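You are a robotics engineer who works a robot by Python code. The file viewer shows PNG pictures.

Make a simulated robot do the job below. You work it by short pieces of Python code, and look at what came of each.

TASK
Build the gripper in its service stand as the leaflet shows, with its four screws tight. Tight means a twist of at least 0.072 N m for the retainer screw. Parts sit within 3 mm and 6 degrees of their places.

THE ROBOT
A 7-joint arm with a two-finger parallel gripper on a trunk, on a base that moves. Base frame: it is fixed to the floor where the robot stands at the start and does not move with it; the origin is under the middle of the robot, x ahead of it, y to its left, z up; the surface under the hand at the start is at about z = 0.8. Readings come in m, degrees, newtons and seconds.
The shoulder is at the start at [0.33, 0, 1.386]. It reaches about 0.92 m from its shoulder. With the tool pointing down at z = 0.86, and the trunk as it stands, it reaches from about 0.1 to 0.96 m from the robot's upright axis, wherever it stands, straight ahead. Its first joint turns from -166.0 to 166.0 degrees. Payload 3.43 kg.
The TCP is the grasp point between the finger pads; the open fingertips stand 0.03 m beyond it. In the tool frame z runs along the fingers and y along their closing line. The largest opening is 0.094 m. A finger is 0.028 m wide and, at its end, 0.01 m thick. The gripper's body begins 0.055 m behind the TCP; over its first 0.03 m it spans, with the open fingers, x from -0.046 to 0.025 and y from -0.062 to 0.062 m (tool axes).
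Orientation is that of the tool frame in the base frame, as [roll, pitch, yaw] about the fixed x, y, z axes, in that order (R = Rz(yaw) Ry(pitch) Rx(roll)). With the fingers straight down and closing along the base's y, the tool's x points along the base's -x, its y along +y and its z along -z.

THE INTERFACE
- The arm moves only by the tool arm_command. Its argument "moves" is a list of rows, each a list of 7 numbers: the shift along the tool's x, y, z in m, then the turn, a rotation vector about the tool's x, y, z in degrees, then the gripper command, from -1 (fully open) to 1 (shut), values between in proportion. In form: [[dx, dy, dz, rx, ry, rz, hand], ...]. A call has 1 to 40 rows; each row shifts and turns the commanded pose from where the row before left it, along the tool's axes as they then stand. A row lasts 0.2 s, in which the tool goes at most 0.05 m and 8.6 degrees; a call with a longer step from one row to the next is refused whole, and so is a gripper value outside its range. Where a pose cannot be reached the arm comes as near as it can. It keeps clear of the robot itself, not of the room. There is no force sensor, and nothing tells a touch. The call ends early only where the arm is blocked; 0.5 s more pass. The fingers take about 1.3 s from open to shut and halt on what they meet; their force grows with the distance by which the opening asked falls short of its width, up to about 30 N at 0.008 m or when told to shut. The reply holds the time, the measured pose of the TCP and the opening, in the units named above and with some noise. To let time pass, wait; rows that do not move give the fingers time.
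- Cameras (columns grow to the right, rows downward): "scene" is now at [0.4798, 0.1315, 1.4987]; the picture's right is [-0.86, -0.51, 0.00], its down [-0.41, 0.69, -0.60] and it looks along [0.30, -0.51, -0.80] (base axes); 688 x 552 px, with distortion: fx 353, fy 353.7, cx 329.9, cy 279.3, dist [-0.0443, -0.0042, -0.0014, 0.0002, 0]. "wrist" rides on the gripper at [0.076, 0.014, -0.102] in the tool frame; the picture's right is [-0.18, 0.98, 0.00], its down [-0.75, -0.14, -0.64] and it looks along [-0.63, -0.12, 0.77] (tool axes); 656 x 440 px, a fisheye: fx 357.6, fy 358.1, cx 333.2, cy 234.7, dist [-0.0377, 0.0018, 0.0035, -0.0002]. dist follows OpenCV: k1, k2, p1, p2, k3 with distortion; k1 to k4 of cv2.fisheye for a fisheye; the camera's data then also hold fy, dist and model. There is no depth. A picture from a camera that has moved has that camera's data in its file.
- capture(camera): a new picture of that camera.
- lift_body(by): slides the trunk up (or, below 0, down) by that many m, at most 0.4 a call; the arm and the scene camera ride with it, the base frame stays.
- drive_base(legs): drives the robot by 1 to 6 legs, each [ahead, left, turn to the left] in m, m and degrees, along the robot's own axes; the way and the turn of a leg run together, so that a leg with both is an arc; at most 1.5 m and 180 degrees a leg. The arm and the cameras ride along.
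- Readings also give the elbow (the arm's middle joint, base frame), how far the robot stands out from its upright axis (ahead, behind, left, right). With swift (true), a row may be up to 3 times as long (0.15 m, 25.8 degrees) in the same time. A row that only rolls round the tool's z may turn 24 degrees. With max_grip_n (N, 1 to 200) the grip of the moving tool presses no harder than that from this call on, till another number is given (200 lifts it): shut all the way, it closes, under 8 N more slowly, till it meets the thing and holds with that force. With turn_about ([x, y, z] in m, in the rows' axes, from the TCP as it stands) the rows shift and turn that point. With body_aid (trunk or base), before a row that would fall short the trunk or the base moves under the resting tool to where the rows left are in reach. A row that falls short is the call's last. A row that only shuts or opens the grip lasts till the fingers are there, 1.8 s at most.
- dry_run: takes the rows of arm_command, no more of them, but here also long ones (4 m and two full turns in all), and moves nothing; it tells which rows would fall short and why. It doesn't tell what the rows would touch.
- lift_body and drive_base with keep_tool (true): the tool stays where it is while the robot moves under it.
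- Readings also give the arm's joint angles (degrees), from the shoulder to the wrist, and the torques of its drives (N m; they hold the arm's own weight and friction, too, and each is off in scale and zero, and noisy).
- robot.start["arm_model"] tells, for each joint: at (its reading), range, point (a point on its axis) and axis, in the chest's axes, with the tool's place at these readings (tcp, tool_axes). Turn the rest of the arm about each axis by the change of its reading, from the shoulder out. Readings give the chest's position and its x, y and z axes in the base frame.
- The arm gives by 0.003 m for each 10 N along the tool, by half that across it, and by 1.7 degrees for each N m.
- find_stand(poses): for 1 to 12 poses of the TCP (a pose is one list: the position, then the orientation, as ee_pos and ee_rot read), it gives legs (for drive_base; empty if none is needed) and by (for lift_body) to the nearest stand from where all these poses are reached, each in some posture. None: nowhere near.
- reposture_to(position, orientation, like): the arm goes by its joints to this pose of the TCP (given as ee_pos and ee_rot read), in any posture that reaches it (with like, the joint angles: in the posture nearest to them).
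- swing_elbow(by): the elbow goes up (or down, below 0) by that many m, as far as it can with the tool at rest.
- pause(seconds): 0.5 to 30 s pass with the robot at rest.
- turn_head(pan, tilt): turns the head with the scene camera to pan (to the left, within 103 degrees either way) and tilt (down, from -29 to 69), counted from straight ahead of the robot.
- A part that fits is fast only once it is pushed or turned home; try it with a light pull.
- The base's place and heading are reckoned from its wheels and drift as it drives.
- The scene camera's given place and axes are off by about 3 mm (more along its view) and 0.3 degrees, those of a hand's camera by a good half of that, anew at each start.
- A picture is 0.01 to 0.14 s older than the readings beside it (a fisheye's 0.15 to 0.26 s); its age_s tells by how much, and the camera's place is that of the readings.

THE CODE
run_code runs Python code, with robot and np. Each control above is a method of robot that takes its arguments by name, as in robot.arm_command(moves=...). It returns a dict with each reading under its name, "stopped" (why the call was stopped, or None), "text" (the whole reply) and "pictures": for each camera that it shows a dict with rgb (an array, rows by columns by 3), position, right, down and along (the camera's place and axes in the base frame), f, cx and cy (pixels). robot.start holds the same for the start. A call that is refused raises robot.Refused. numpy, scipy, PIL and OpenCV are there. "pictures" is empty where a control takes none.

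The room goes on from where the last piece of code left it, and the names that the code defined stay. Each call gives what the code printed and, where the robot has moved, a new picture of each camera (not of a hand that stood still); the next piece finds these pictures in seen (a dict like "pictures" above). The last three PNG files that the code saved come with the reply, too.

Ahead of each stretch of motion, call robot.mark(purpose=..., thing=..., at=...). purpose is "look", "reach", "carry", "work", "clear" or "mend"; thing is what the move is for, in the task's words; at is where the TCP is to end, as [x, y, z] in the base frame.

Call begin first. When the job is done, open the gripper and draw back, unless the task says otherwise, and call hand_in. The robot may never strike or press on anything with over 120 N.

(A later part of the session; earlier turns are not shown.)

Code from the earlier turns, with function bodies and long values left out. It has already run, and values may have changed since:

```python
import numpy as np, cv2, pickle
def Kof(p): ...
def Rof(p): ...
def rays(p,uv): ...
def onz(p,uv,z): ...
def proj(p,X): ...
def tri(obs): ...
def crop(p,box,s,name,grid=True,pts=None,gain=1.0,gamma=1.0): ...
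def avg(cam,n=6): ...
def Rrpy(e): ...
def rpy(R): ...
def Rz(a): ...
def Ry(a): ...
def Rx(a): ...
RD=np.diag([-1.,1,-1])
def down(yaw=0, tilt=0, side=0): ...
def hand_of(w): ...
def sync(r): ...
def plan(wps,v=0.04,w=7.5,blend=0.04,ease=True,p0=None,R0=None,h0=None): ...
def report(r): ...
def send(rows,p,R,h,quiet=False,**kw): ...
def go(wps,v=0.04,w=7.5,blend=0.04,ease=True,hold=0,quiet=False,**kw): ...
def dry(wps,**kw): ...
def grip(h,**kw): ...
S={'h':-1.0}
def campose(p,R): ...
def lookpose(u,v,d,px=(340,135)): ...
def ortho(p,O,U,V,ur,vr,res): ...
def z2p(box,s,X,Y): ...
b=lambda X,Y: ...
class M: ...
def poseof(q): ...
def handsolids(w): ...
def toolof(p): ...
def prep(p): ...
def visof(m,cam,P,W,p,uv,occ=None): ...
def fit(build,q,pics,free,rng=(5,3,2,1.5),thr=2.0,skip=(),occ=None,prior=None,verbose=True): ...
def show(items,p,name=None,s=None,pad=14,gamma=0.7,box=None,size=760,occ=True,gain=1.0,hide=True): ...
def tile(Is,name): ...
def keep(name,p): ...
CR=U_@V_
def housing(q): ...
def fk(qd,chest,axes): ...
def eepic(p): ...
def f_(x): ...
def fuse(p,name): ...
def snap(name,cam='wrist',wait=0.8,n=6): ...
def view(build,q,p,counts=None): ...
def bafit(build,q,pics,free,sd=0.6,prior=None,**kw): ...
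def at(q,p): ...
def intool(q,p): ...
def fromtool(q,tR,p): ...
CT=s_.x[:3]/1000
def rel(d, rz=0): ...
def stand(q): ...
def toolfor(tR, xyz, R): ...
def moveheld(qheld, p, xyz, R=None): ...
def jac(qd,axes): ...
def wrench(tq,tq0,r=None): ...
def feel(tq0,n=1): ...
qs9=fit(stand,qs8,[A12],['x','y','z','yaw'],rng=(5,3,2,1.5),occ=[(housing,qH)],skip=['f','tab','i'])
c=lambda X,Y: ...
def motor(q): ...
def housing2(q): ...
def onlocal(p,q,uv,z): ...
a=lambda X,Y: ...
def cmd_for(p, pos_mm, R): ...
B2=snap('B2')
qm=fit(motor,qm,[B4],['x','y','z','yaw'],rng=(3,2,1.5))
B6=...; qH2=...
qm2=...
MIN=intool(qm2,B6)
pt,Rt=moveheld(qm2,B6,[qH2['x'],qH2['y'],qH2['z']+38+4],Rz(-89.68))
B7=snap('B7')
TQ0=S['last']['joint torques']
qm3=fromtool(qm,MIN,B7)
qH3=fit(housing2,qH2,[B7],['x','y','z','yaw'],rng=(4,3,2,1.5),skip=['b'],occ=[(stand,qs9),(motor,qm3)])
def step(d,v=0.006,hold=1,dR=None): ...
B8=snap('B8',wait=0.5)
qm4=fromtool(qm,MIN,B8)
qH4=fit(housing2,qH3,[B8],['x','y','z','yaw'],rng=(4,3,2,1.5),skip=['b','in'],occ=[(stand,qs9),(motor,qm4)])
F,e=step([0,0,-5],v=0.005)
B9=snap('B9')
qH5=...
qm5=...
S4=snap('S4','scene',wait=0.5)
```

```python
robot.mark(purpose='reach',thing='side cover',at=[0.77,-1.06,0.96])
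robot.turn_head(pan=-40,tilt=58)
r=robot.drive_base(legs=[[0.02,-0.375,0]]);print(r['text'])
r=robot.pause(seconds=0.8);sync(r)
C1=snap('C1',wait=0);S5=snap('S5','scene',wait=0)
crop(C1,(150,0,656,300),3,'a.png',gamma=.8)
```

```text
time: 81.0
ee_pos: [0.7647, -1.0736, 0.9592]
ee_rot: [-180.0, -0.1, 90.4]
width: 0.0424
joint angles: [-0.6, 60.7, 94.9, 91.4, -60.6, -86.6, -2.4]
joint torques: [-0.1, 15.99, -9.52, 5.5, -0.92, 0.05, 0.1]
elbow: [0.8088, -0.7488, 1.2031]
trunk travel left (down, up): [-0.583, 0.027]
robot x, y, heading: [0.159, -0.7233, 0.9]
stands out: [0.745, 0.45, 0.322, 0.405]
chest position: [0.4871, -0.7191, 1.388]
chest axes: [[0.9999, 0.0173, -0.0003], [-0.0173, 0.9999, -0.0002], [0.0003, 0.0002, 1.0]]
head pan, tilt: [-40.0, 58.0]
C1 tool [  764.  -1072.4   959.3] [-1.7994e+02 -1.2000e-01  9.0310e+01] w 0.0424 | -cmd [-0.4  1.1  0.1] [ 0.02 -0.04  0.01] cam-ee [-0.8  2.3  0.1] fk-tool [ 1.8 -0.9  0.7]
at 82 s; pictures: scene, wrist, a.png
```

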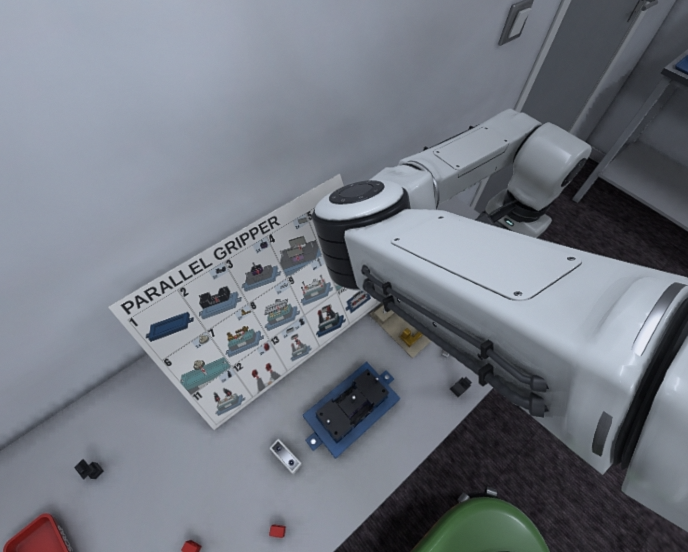

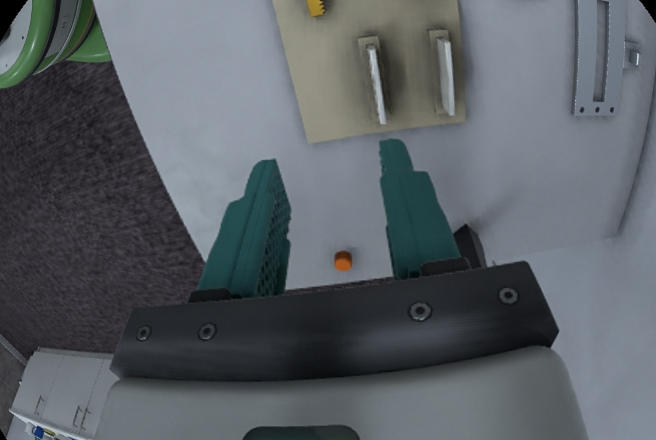

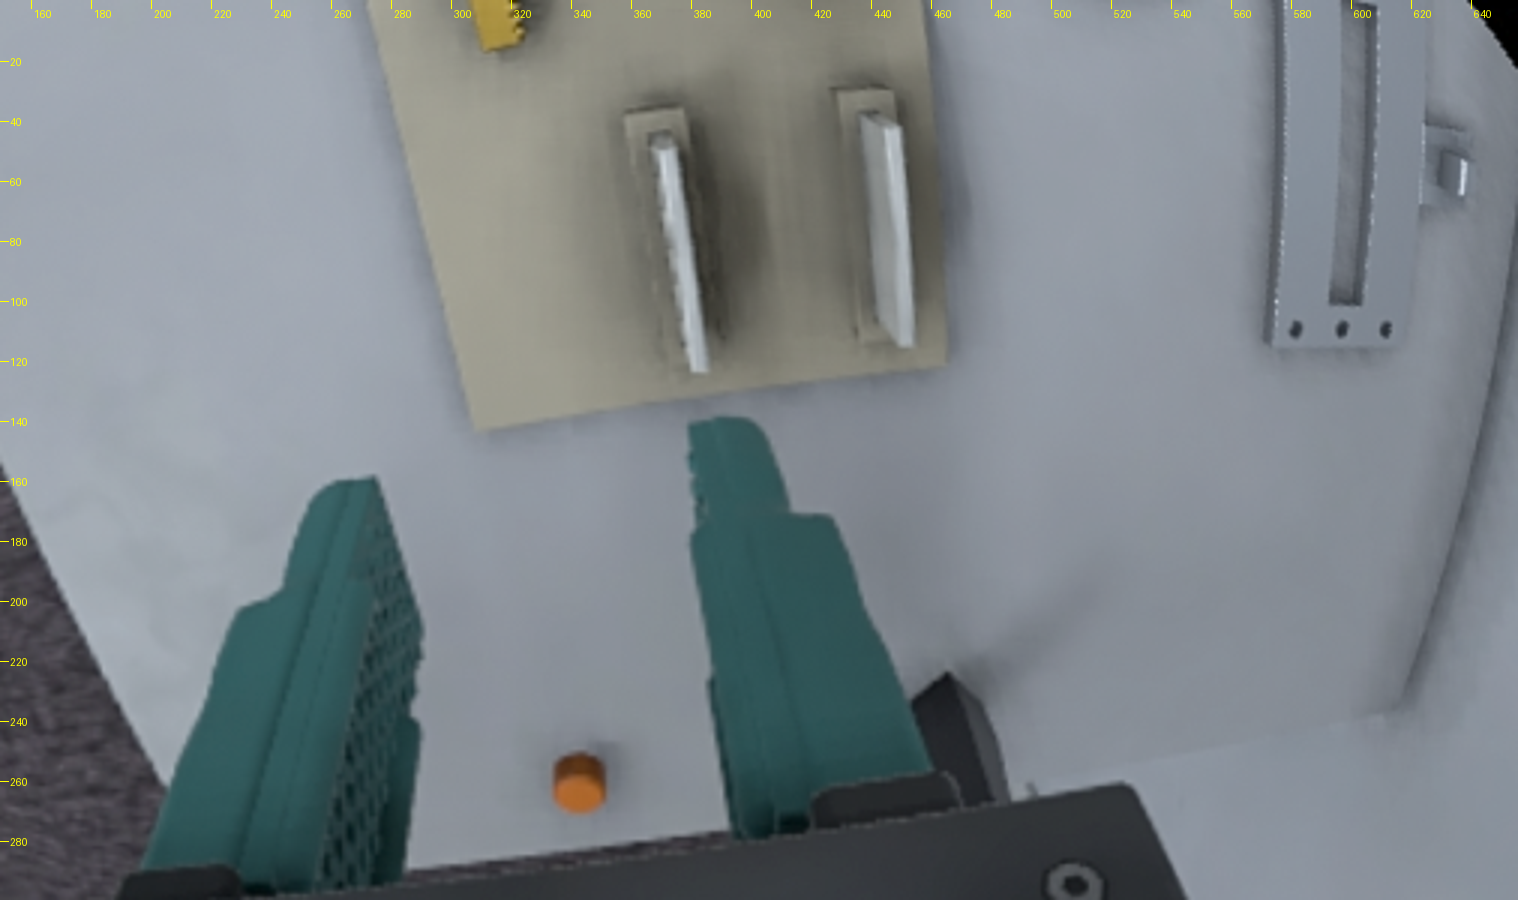

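```python
TP=dict(B2);TP['position']=CT.copy();TP['right'],TP['down'],TP['along']=CR
def onx(p,uv,x):
    d=rays(p,uv);o=p['position'];return (o+d*((x-o[0])/d[:,0])[:,None])*1000
print(onx(TP,[(317,149),(302,158),(299,186),(285,196),(281,225),(269,280),(352,153),(357,179),(364,181),(367,210),(375,270)],0.0137).round(1))
print((onz(C1,[(371,48),(383,123),(447,41),(451,115)],0.834)*1000).round(1))
def cover(q):
    return M().box(-q['L']/2,q['L']/2,-q['T']/2,q['T']/2,0,q['H'])
c0=onz(C1,[(371,48),(383,123)],0.834).mean(0)
robot.mark(purpose='reach',thing='side cover',at=[c0[0],c0[1]-0.015,0.856])
go([([c0[0],c0[1]-0.012,0.895],down(-89.5),hand_of(0.03))],v=0.03)
C2=snap('C2')
tile([crop(C2,(280,30,480,230),5,None,gamma=.9)],'a.png')
```

```text
[[ 13.7  -3.8  31.5]
 [ 13.7  -9.8  25.6]
 [ 13.7  -9.2   4.1]
 [ 13.7 -13.8  -0.9]
 [ 13.7 -13.3 -16.9]
 [ 13.7 -14.  -39.7]
 [ 13.7  10.4  22.6]
 [ 13.7  11.3   2.6]
 [ 13.7  13.5   0.7]
 [ 13.7  13.3 -15.9]
 [ 13.7  13.5 -40.9]]
[[  794.6 -1037.3   834. ]
 [  795.3 -1090.9   834. ]
 [  844.3 -1037.1   834. ]
 [  843.8 -1090.6   834. ]]
t 83.7 pos [0.7951, -1.0753, 0.8954] rot [180.0, 0.1, 90.7] w 0.0294 err mm [0.2 0.8 0.4] deg [-0.1 -0.   0.2] stop None
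   q [0.5, 56.5, 95.6, 79.5, -57.5, -79.6, 5.5] tq [0.35, 16.36, -9.0, 4.81, -0.99, 0.03, 0.11]
C2 tool [  794.6 -1074.    895.1] [-1.7993e+02  3.0000e-02  9.0700e+01] w 0.0294 | -cmd [-0.4  2.1  0.1] [-0.03  0.07  0.2 ] cam-ee [-0.8  2.6 -0. ] fk-tool [ 0.6 -2.1  0.5]
at 85 s; pictures: scene, wrist, a.png
```

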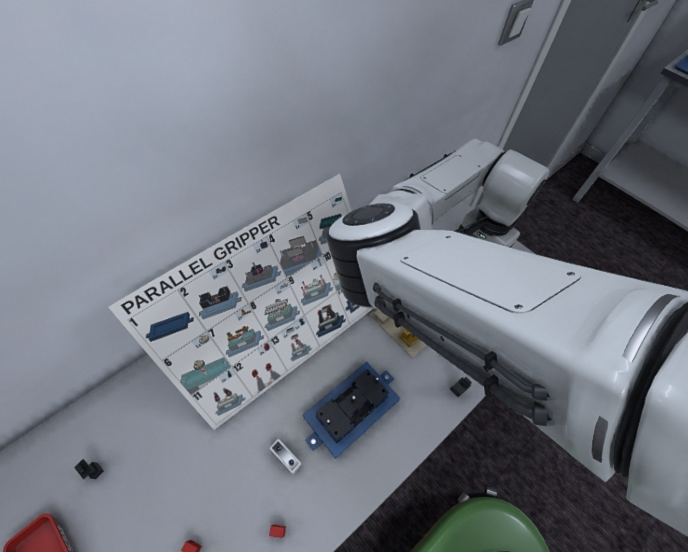

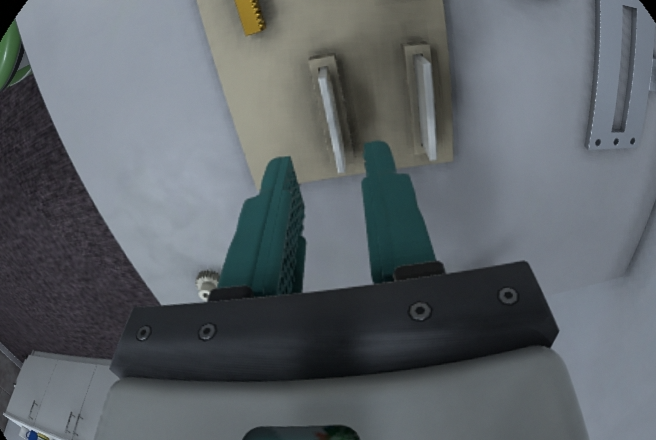

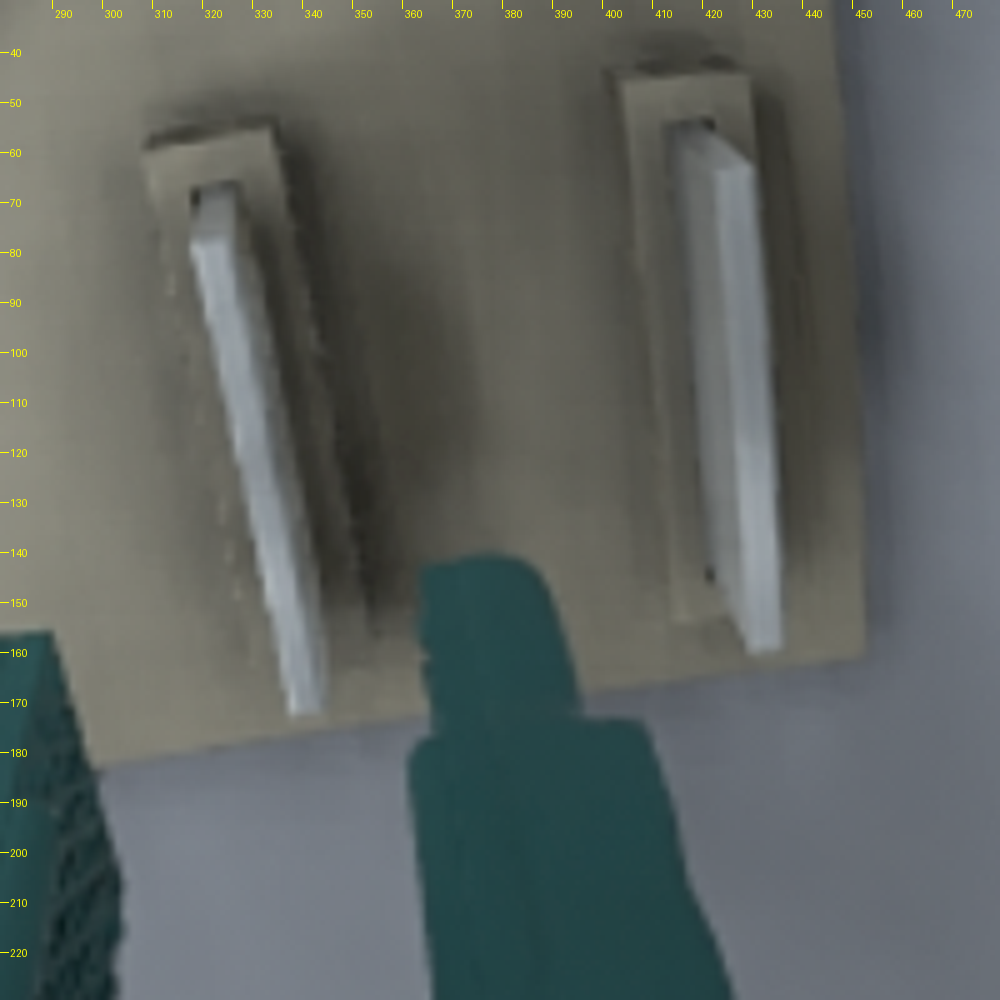

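```python
a=lambda X,Y:z2p((280,30),5,X,Y);b=lambda X,Y:z2p((150,0),3,X,Y)
print(tri([(C2,a(306,714)),(C1,b(700,372))]),tri([(C2,a(764,651)),(C1,b(905,346))]),tri([(C2,a(734,166)),(C1,b(890,124))]))
def cover(q):
    m=M();m.box(-q['L']/2,q['L']/2,-q['T']/2,q['T']/2,0,q['H'])
    if q.get('hold',0): m.solid(-33,33,-7,7,0,q['hold'])
    return m
qc1=dict(x=795,y=-1064,z=801,yaw=-89.5,L=54,T=4,H=31,hold=8,rx=0);qc2=dict(qc1,x=844)
qc1=fit(cover,qc1,[C2],['x','y','yaw'],rng=(6,4,2));qc2=fit(cover,qc2,[C2],['x','y','yaw'],rng=(6,4,2))
qc1=bafit(cover,qc1,[C1,C2],['x','y','yaw','L','T','H'],rng=(3,2,1.5),sd=0.8);qc2=bafit(cover,qc2,[C1,C2],['x','y','yaw','L','T','H'],rng=(3,2,1.5),sd=0.8)
show([(cover,qc1),(cover,qc2)],C2,'a.png',size=900,gamma=.9)
```

```text
(array([ 0.79560756, -1.09410231,  0.82720239]), [array([0.1, 0.1]), array([-0.1, -0. ])]) (array([ 0.84649816, -1.09384622,  0.82641588]), [array([-0.6, -0.3]), array([0.5, 0.2])]) (array([ 0.84720179, -1.03928985,  0.82297999]), [array([-0.6, -0.5]), array([0.5, 0.4])])
x=795.67(0.10) y=-1064.05(0.49) yaw=-90.25(0.30) | n,mad [(88, 0.75)]
x=845.52(0.06) y=-1063.74(0.28) yaw=-89.45(0.26) | n,mad [(86, 0.33)]
x=795.52(0.71) y=-1067.11(2.43) yaw=-89.88(0.19) L=54.61(1.92) T=3.57(0.16) H=25.27(6.17) C1_x=0.18(0.84) C1_y=0.24(0.88) C1_z=0.09(0.83) C2_x=-0.18(0.84) C2_y=-0.24(0.89) C2_z=-0.10(0.83) | n,mad [(76, 0.21), (76, 0.28)]
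x=846.56(1.58) y=-1065.97(2.10) yaw=-89.65(0.21) L=53.94(1.48) T=3.93(0.16) H=25.79(5.71) C1_x=-0.09(0.66) C1_y=-0.21(0.79) C1_z=-0.03(0.77) C2_x=0.09(0.65) C2_y=0.21(0.79) C2_z=0.03(0.76) | n,mad [(79, 0.15), (75, 0.18)]
at 85 s; pictures: a.png
```

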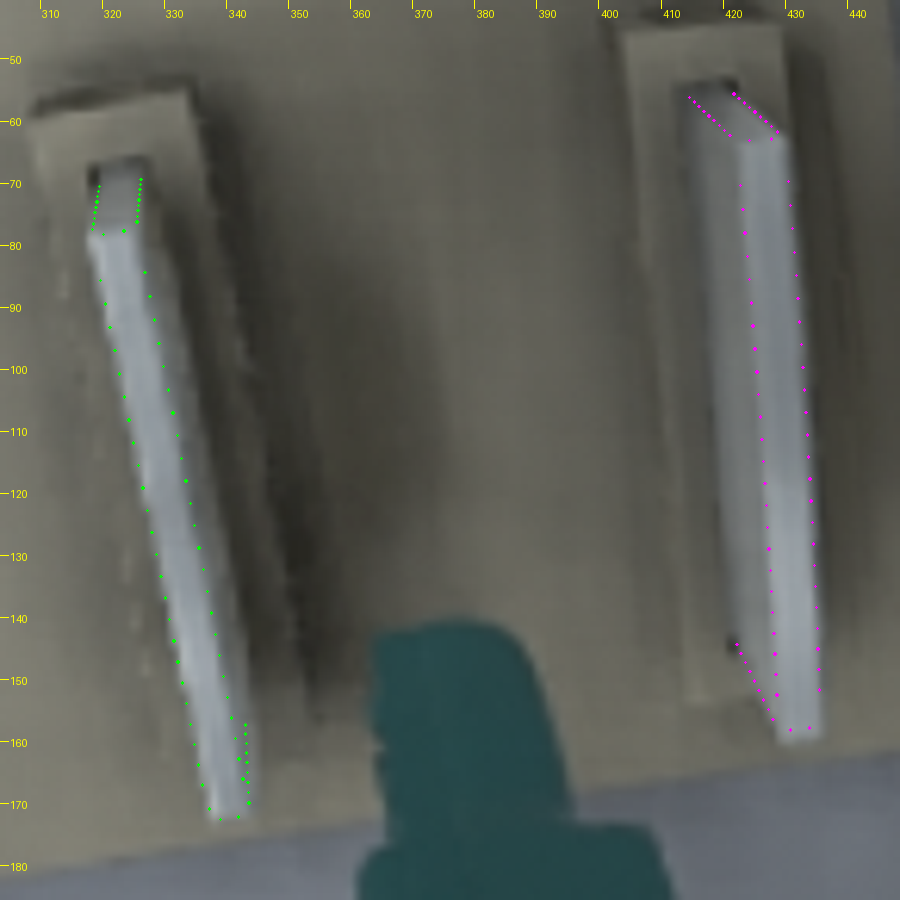

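```python
def grasp_at(p,xyz,yaw,w0,w1=None,up=25,v=0.025,thing='',R=None,**kw):
    # xyz: where the grasp centre (TCP) is to be, in the frame of picture p
    Rg=down(yaw) if R is None else R;pg,Rc=cmd_for(p,np.array(xyz,float)+Rg@[0,0.35,0],Rg)
    robot.mark(purpose='reach',thing=thing,at=pg.tolist())
    wp=[(pg,Rc,hand_of(w1 or w0))]
    if S['p'][2]>pg[2]+up/1000+0.004: wp=[(pg+[0,0,up/1000],Rc,hand_of(w0))]+wp
    go(wp,v=v,blend=0.02,quiet=True)
    return grip(1.0,**kw)
r=grasp_at(C2,[795.6,-1076,849],-89.8,0.02,0.016,thing='side cover')
C3=snap('C3',wait=0.5)
if 0.001<r['width']<0.006:
    robot.mark(purpose='carry',thing='side cover',at=[0.714,-0.705,0.875])
    go([(S['p']+[0,0,0.045],None)],v=0.02)
    C4=snap('C4',wait=0.5)
    tile([crop(p,(280,80,380,240),6,None,gamma=.9) for p in(C3,C4)],'a.png')
```

```text
t 87.1 pos [0.7964, -1.0789, 0.8506] rot [180.0, 0.1, 90.2] w 0.003 err mm [ 0.1 -0.8  1.7] deg [-0.13  0.07  0.2 ] stop None
   q [3.0, 53.7, 96.6, 72.0, -56.3, -74.2, 8.9] tq [0.29, 16.76, -8.24, 5.45, -0.98, -0.06, 0.08]
C3 tool [  795.4 -1078.4   850.2] [-1.7998e+02  4.0000e-02  9.0180e+01] w 0.003 | -cmd [-0.9 -0.3  1.2] [-0.08  0.1   0.19] cam-ee [-2.1  1.2 -0.9] fk-tool [ 2.1 -1.2  0.8]
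t 88.8 pos [0.7962, -1.0802, 0.8949] rot [-179.9, 0.1, 90.2] w 0.003 err mm [-0.1 -2.1  1. ] deg [-0.13  0.17  0.2 ] stop None
   q [1.2, 56.5, 95.1, 78.6, -57.7, -79.5, 6.4] tq [0.27, 17.17, -9.07, 4.93, -1.04, -0.11, 0.13]
C4 tool [  795.6 -1078.4   895.3] [-1.7987e+02 -2.0000e-02  9.0130e+01] w 0.003 | -cmd [-0.7 -0.3  1.4] [-0.02  0.2   0.13] cam-ee [-1.4  3.8  1. ] fk-tool [ 1.8 -1.6  0.9]
at 89 s; pictures: scene, wrist, a.png
```

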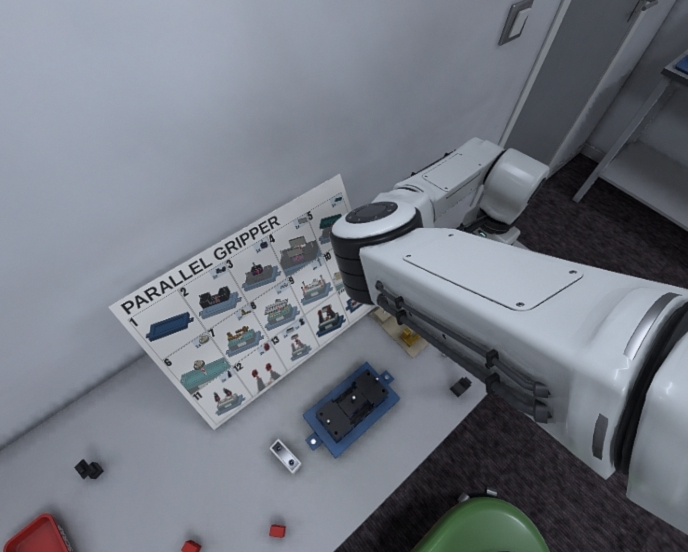

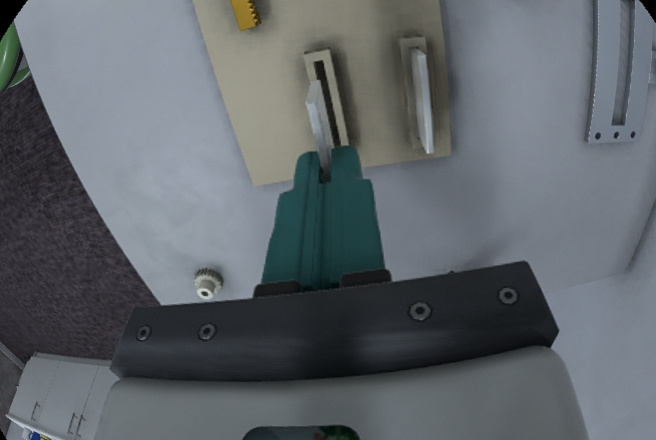

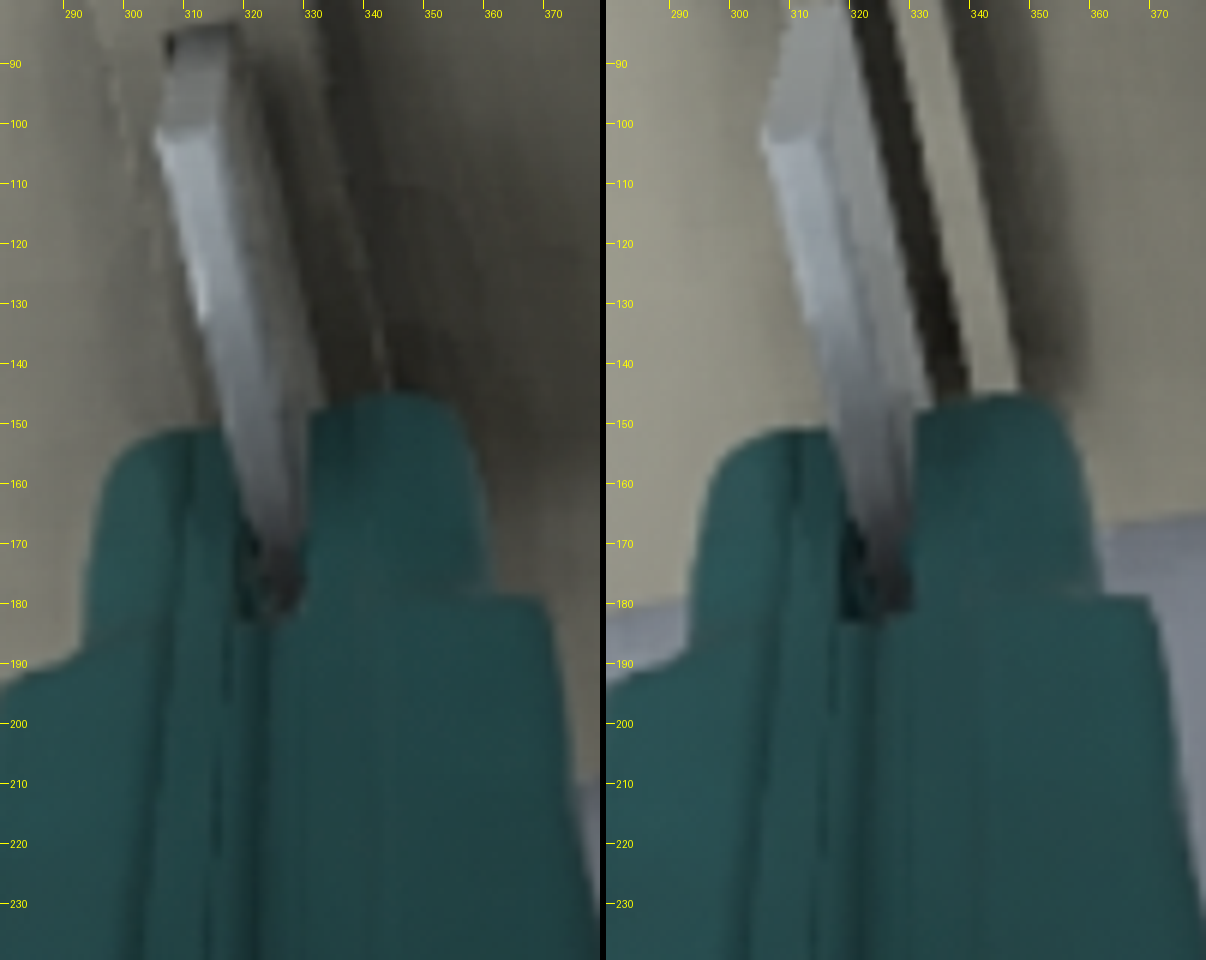

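```python
qc=dict(qc1,L=54,T=4,H=27,z=800.5,y=-1066.5,x=795.5,hold=7,C3_x=0,C3_y=0,C3_z=0)
qc=bafit(cover,qc,[C1,C2,C3],['x','y','z','yaw','T'],rng=(4,3,2,1.5),sd=0.8)
t_,R_=intool(qc,C3);print(t_)
qq=fromtool(dict(qc,hold=0),(t_,RD),C4)
ztop=qq['z']+qq['H']
def coverT(q): return M().box(-q['L']/2,q['L']/2,-q['T']/2,q['T']/2,-q['H'],0)
qq['z']=ztop
qq=fit(coverT,qq,[C4],['x','y','H','T'],rng=(4,3,2,1.5));CIN=intool(qq,C4);print(CIN[0]);qcv=qq
show((coverT,qq),C4,'b.png',size=700,gamma=.9)
qHs=fit(housing2,dict(qH5,z=807.6),[S5],['x','y','yaw'],rng=(5,3,2),skip=['b','in','slot'],occ=[(stand,qs9)])
pt,Rt=toolfor(CIN,[qHs['x']-24,qHs['y'],807.6+38+qq['H']+28],Rz(-89.7))
go([(S['p']+[-0.01,0.03,0.025],None),(pt+[0,-0.05,0.005],Rt),(pt,Rt)],v=0.045,blend=0.05)
C5=snap('C5')
qc5=fromtool(qcv,CIN,C5)
qH6=fit(housing2,qHs,[C5],['x','y','yaw'],rng=(10,7,5,3),skip=['b','in'],occ=[(coverT,qc5)])
qH6=fit(housing2,qH6,[C5],['x','y','z','yaw'],rng=(3,2,1.5),skip=['b','in'],occ=[(coverT,qc5)])
show([(housing2,qH6),(coverT,qc5)],C5,'a.png',size=900,gamma=.55)
```

```text
x=795.43(0.61) y=-1066.59(0.98) z=801.00(1.72) yaw=-89.89(0.17) T=3.55(0.11) C1_x=0.15(0.63) C1_y=0.35(0.92) C1_z=0.06(0.81) C2_x=0.04(0.62) C2_y=-0.10(0.78) C2_z=-0.15(0.91) C3_x=-1.03(0.67) C3_y=-1.56(0.92) C3_z=0.08(0.83) | n,mad [(80, 0.2), (79, 0.26), (42, 0.47)]
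[10.29969927 -0.91229736 49.06474119]
x=794.40(0.09) y=-1068.16(0.19) H=38.66(1.46) T=3.51(0.16) | n,mad [(73, 0.22)]
[10.23088593 -1.13766122 22.06515641]
x=736.96(0.14) y=-688.85(0.17) yaw=-89.58(0.17) | n,mad [(329, 0.31)]
t 91.8 pos [0.716, -0.6982, 0.935] rot [-179.8, 0.0, 90.1] w 0.003 err mm [1.9 0.9 0.7] deg [-0.   0.2 -0.2] stop None
   q [-63.2, 79.0, 130.7, 126.3, -54.4, -66.2, 15.9] tq [0.23, 13.59, -6.98, 5.35, -0.96, -0.14, 0.01]
C5 tool [ 715.8 -696.7  935.1] [-1.7989e+02  2.0000e-02  9.0130e+01] w 0.003 | -cmd [1.6 2.3 0.7] [-0.02  0.11 -0.17] cam-ee [-0.8  3.1  0.5] fk-tool [ 0.3 -3.2 -0.9]
x=738.17(0.04) y=-693.16(0.05) yaw=-89.53(0.06) | n,mad [(264, 0.25)]
x=738.16(0.05) y=-693.09(0.07) z=807.84(0.21) yaw=-89.54(0.07) | n,mad [(256, 0.21)]
at 93 s; pictures: scene, wrist, b.png, a.png
```

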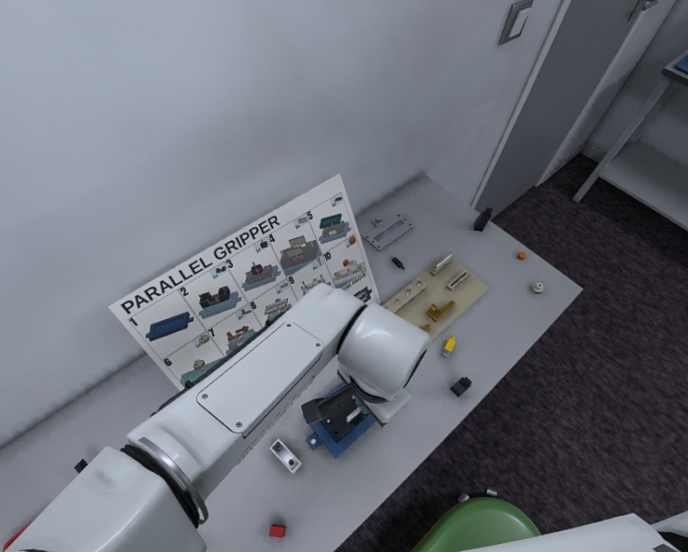

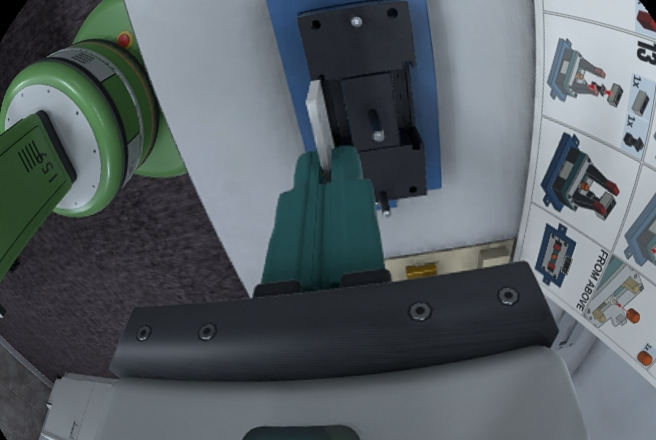

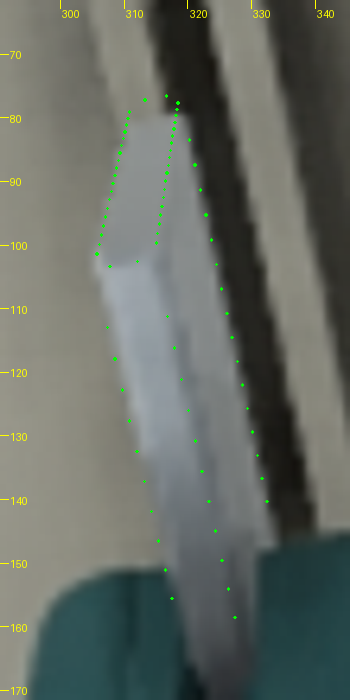

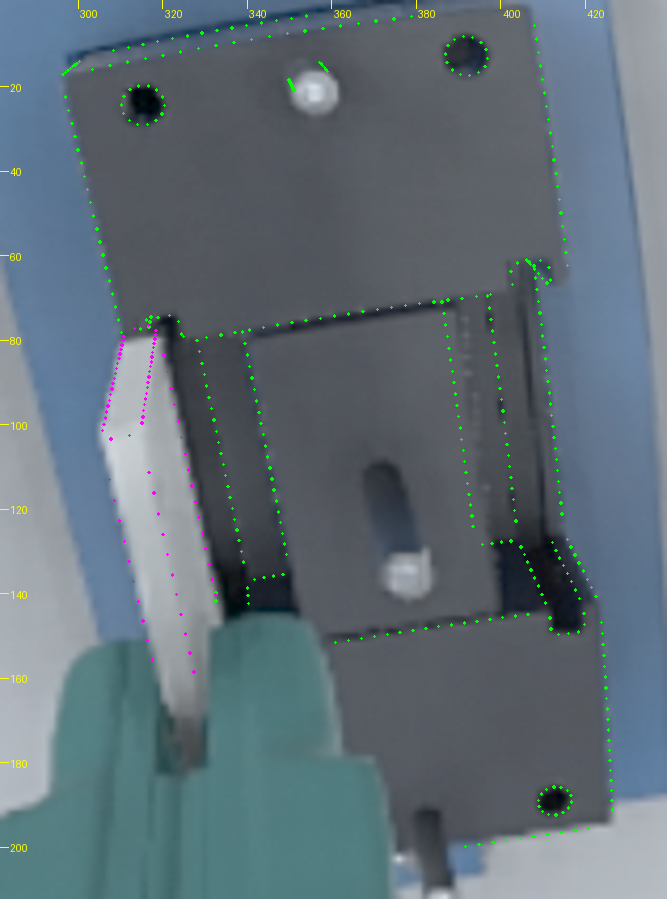

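```python
def coverT(q):
    m=M();m.box(-q['L']/2,q['L']/2,-q['T']/2,q['T']/2,-q['H'],0,vert=False)
    x=-q['L']/2;m.seg((x,-q['T']/2,0),(x,-q['T']/2,-q['H']),n=12);m.seg((x,q['T']/2,0),(x,q['T']/2,-q['H']),n=8,tag='mid')
    m.seg((x,-q['T']/2,-q['H']),(x,q['T']/2,-q['H']),n=6);m.seg((x,-q['T']/2,0),(x,q['T']/2,0),n=6)
    return m
qc5=fit(coverT,dict(qc5,H=31,T=4),[C5],['x','y','H','T','yaw'],rng=(3,2,1.5),skip=['mid'],thr=1)
print(intool(qc5,C5))
tile([show((coverT,qc5),C5,box=(298,70,340,160),s=11,gamma=1.2),crop(C5,(298,70,340,160),11,None,gamma=1.3)],'a.png')
```

```text
x=715.10(0.13) y=-686.18(0.22) H=31.51(0.95) T=3.83(0.16) yaw=-89.35(0.48) | n,mad [(59, 0.17)]
(array([10.57524402, -0.6264942 , 22.06412816]), array([[-9.99958426e-01,  9.11842796e-03,  1.67142841e-05],
       [ 9.11842792e-03,  9.99958426e-01, -2.47678136e-06],
       [-1.67361736e-05, -2.32427039e-06, -1.00000000e+00]]))
at 93 s; pictures: a.png
```

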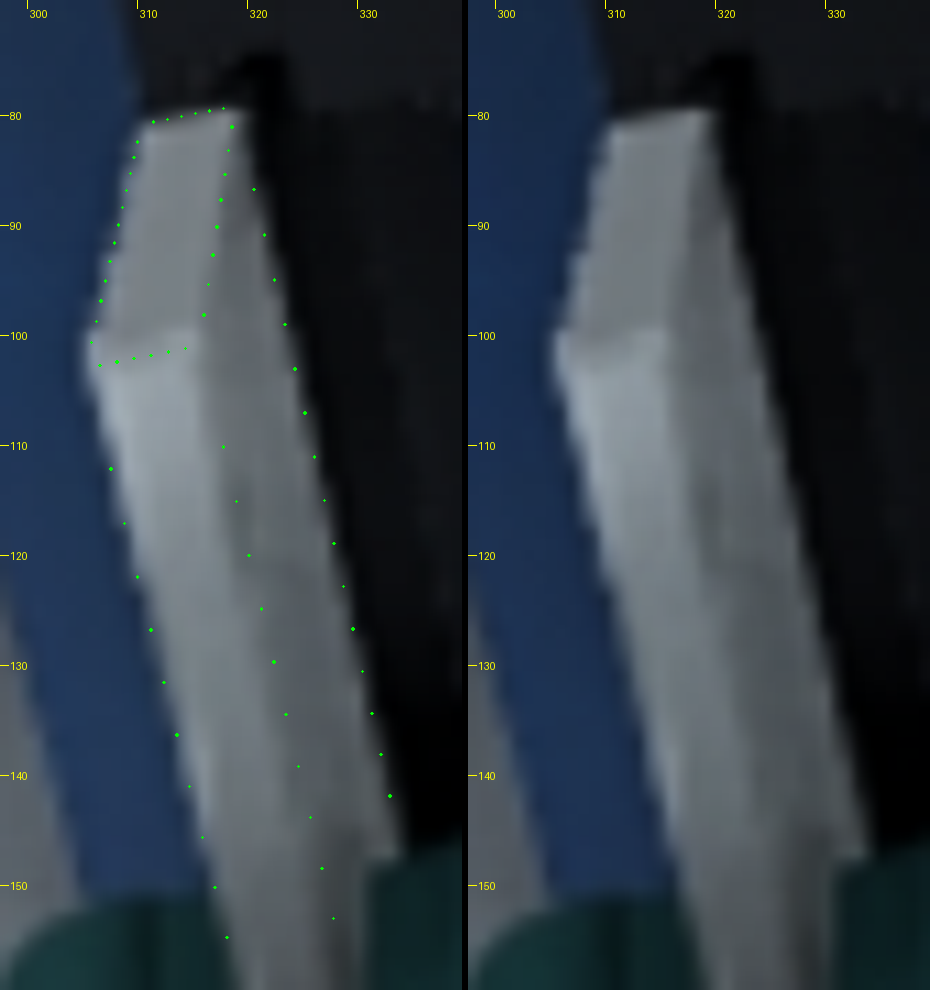

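```python
qc5=fit(coverT,dict(qc5,T=3.9,yaw=rpy(toolof(C5)[1])[2]-180+0.15,H=30.5),[C5],['x','y'],rng=(2,1.5),skip=['mid'],thr=1)
CIN=intool(qc5,C5);print(CIN[0]);qcv=qc5
def loc(q,d): t,R=poseof(q);return t+R@np.array(d,float)
def relto(q,ref):
    t,R=poseof(ref);d=R.T@(poseof(q)[0]-t);return d.round(2),round(q['yaw']-ref['yaw'],2)
pt,Rt=moveheld(qc5,C5,loc(qH6,[0,-24,38+30.5+4]),Rz(qH6['yaw']))
go([(pt+[0,0,0.01],Rt),(pt,Rt)],v=0.02,quiet=True)
C6=snap('C6');TQ0=S['last']['joint torques']
qc6=fromtool(qcv,CIN,C6)
qH7=fit(housing2,qH6,[C6],['x','y','z','yaw'],rng=(5,3,2,1.5),skip=['b','in'],occ=[(coverT,qc6)])
print(relto(qc6,qH7))
show([(housing2,qH7),(coverT,qc6)],C6,'a.png',box=(280,50,380,130),s=10,gamma=.55)
```

```text
x=715.08(0.06) y=-685.89(0.10) | n,mad [(60, 0.16)]
[10.86056882 -0.64856565 22.06409353]
C6 tool [ 714.2 -705.4  902.8] [179.77  -0.36  90.6 ] w 0.003 | -cmd [0.9 1.1 1.2] [ 0.35 -0.12  0.11] cam-ee [-1.7  0.2  0.9] fk-tool [-0.6 -2.3 -0.3]
x=738.73(0.05) y=-693.34(0.08) z=807.67(0.18) yaw=-89.57(0.06) | n,mad [(231, 0.28)]
(array([  0.88, -25.25,  73.17]), np.float64(0.32))
at 94 s; pictures: scene, wrist, a.png
```

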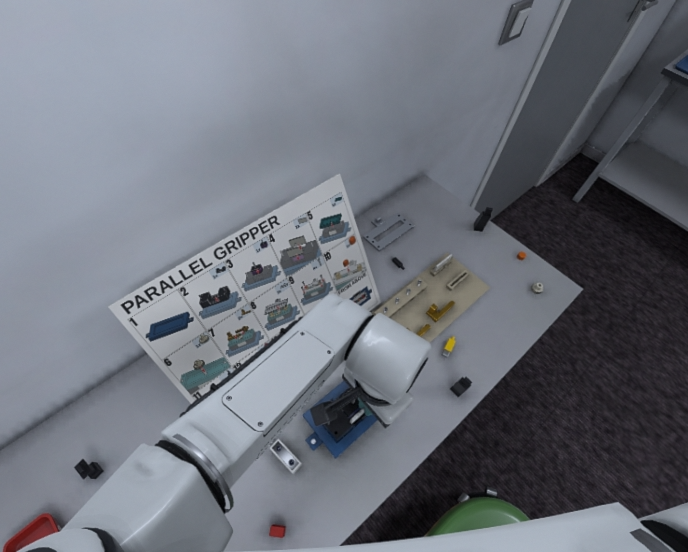

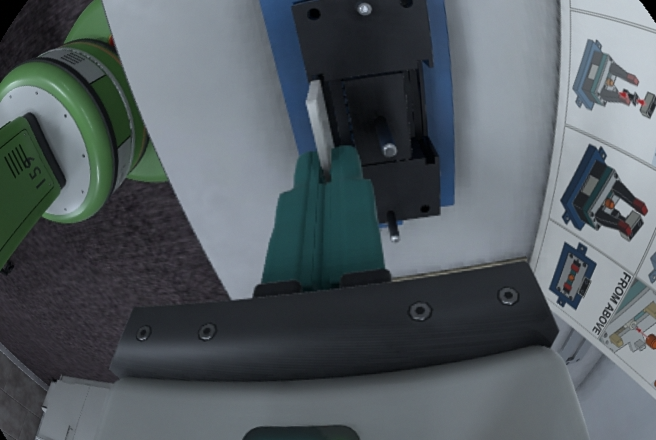

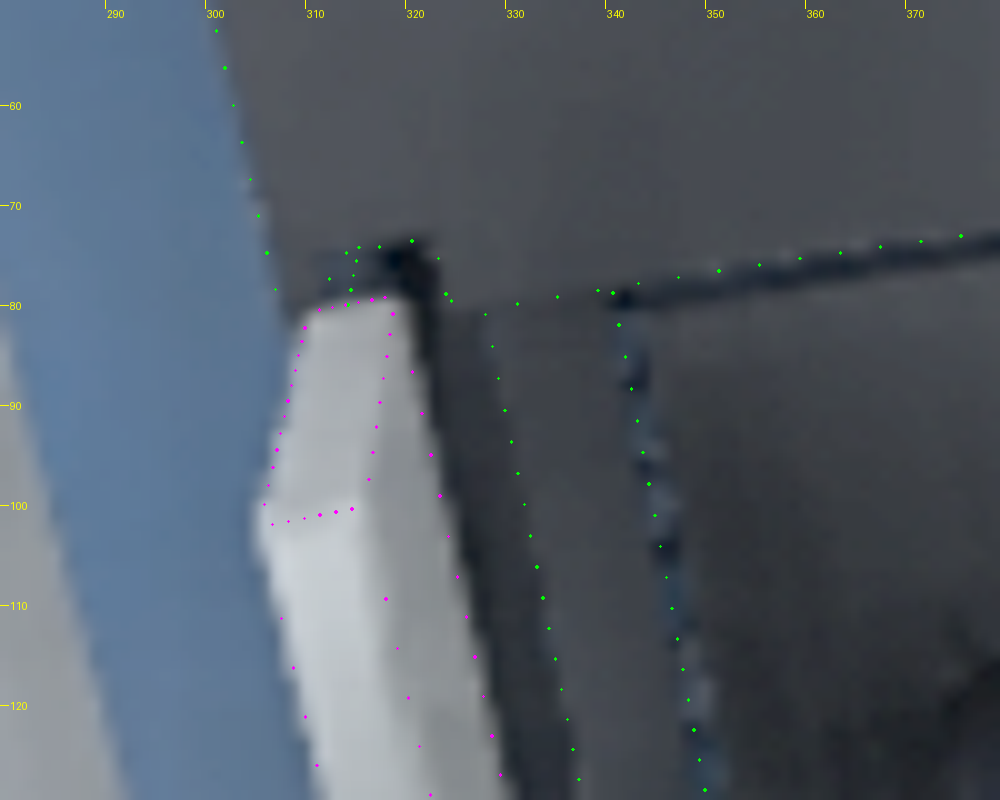

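```python
h6=r'''
def offs(qheld,pt_h,qT,pt_T,yaw_rel=0):
    # world correction (mm) that puts held point pt_h on target point pt_T, and yaw correction
    d=loc(qT,pt_T)-loc(qheld,pt_h);dy=(qT['yaw']+yaw_rel-qheld['yaw']+180)%360-180
    return d,dy
def nudge(d,dyaw=0,about=None,v=0.004,hold=0,quiet=True):
    p=S['p']+np.array(d,float)/1000;R=Rz(dyaw)@S['R']
    if about is not None: # about: vector from TCP to the pivot (world, mm)
        p=p+(np.array(about)-Rz(dyaw)@np.array(about))/1000
    return go([(p,R)],v=v,hold=hold,quiet=quiet)
'''
open('h6.py','w').write(h6);exec(h6)
def look_cover(name,side):
    global qH7,qc6
    p=snap(name,wait=0.7);qc6=fromtool(qcv,CIN,p)
    qH7=fit(housing2,qH7,[p],['x','y','z','yaw'],rng=(4,3,2,1.5),skip=['b','in'],occ=[(coverT,qc6)]+OCC)
    d,dy=offs(qc6,[0,0,-30.5],qH7,[0,24*side,38]);print('corr',d.round(2),round(dy,2));return p,d,dy
OCC=[]
d,dy=offs(qc6,[0,0,-30.5],qH7,[0,-24,38]);print(d,dy)
nudge([d[0],d[1],d[2]+2],dy)
C7,d,dy=look_cover('C7',-1)
show([(housing2,qH7),(coverT,qc6)],C7,'a.png',box=(290,60,345,105),s=12,gamma=.55)
```

```text
[ 1.12512927  0.69049122 -4.6672226 ] -0.31632795260352964
C7 tool [ 715.2 -705.2  901. ] [179.76  -0.38  90.06] w 0.003 | -cmd [0.8 0.6 2. ] [ 0.37 -0.13 -0.11] cam-ee [-0.9  1.  -0.1] fk-tool [ 0.  -2.3 -0.9]
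x=738.14(0.04) y=-693.39(0.08) z=808.15(0.18) yaw=-89.66(0.06) | n,mad [(225, 0.24)]
corr [-0.58  0.48 -2.32] 0.12
at 95 s; pictures: scene, wrist, a.png
```

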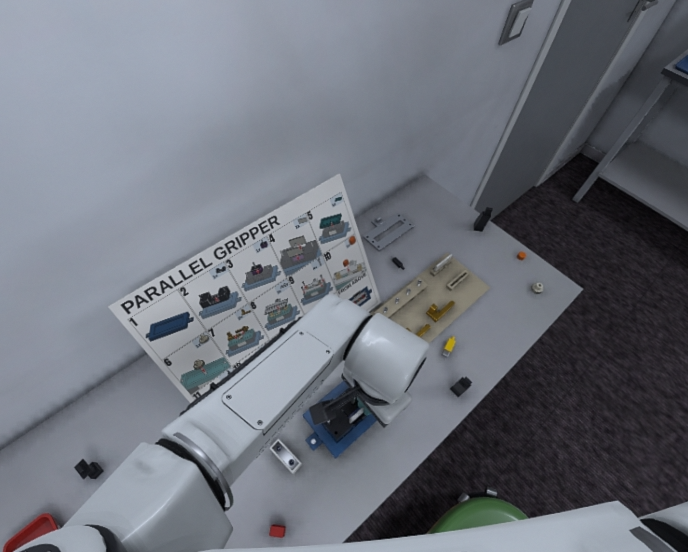

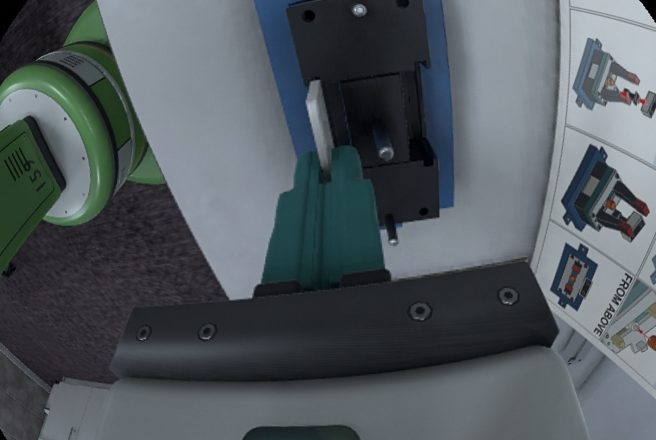

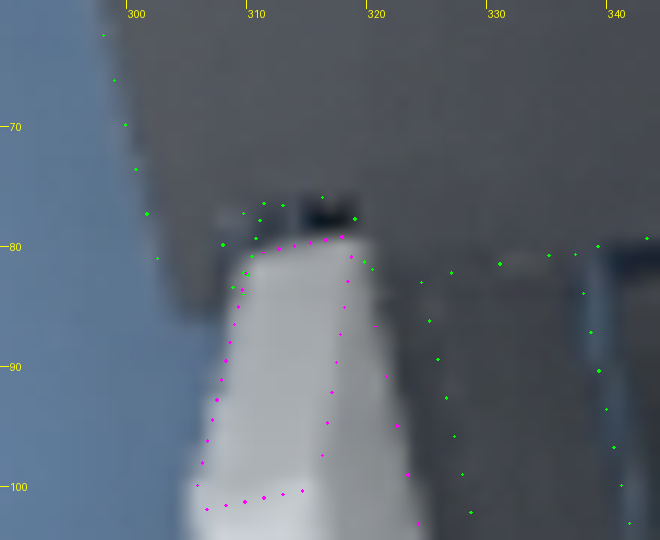

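```python
TQ0=S['last']['joint torques']
F,e=step([-0.45,0.35,-5.5],v=0.003)
C8,d,dy=look_cover('C8',-1)
print(wrench(S['last']['joint torques'],TQ0).round(2))
show([(housing2,qH7),(coverT,qc6)],C8,'a.png',box=(290,60,345,125),s=10,gamma=.55)
```

```text
cmd [ 713.9 -705.4  893.5] ee-cmd [1.4 0.1 0.5] w 0.003 F [1.1 2.1 2.4] M [-0.58  0.28 -0.08]
C8 tool [ 714.  -704.9  894.4] [179.8   -0.38  90.11] w 0.003 | -cmd [0.1 0.5 0.9] [ 0.37 -0.1  -0.06] cam-ee [-1.8  1.2  0.8] fk-tool [-0.  -1.8 -0.1]
x=738.47(0.05) y=-694.10(0.09) z=807.62(0.17) yaw=-89.55(0.06) | n,mad [(226, 0.28)]
corr [ 0.94 -0.61  3.74] 0.19
[ 0.83 -0.6   0.6   0.13  0.09  0.02]
at 97 s; pictures: scene, wrist, a.png
```

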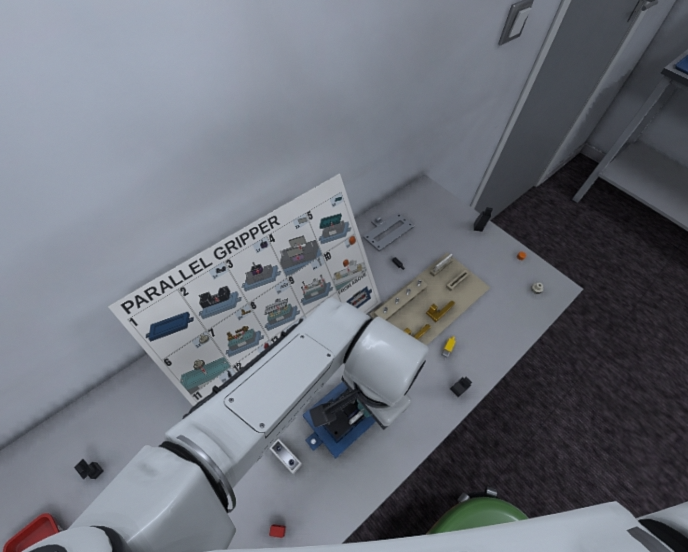

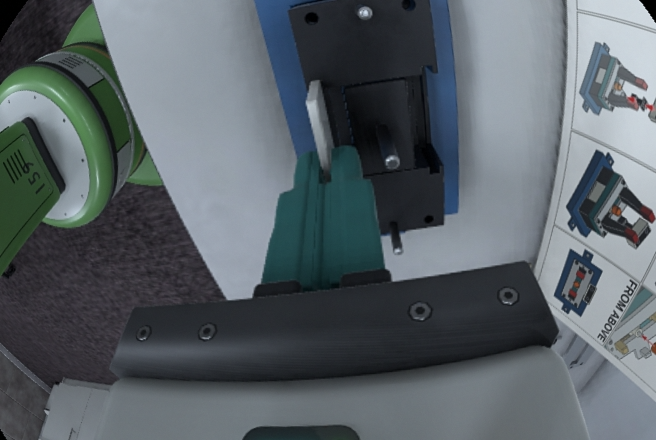

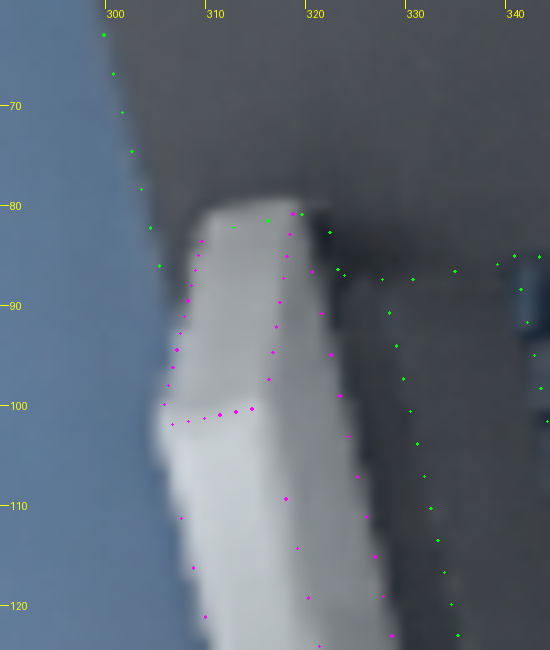

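```python
F,e=step([0.6,-1.7,-2.0],v=0.002)
C9,d,dy=look_cover('C9',-1)
print(wrench(S['last']['joint torques'],TQ0).round(2))
tile([show([(housing2,qH7),(coverT,qc6)],C9,box=(290,60,345,125),s=10,gamma=.55),crop(C9,(290,60,345,125),10,None,gamma=.55)],'a.png')
```

```text
cmd [ 714.5 -707.1  891.5] ee-cmd [ 0.  -0.7  1.7] w 0.003 F [-1.5  1.7  0.1] M [-0.43 -0.25  0.03]
C9 tool [ 714.1 -706.7  893.3] [179.79  -0.32  90.26] w 0.003 | -cmd [-0.4  0.4  1.8] [ 0.3  -0.1   0.08] cam-ee [-0.8  2.5  0. ] fk-tool [ 1.  -1.9 -0.5]
x=737.57(0.04) y=-693.77(0.08) z=808.12(0.16) yaw=-89.51(0.06) | n,mad [(225, 0.22)]
corr [-0.    1.61  5.32] 0.09
[-0.18  0.79 -0.04 -0.18  0.14  0.03]
at 98 s; pictures: scene, wrist, a.png
```

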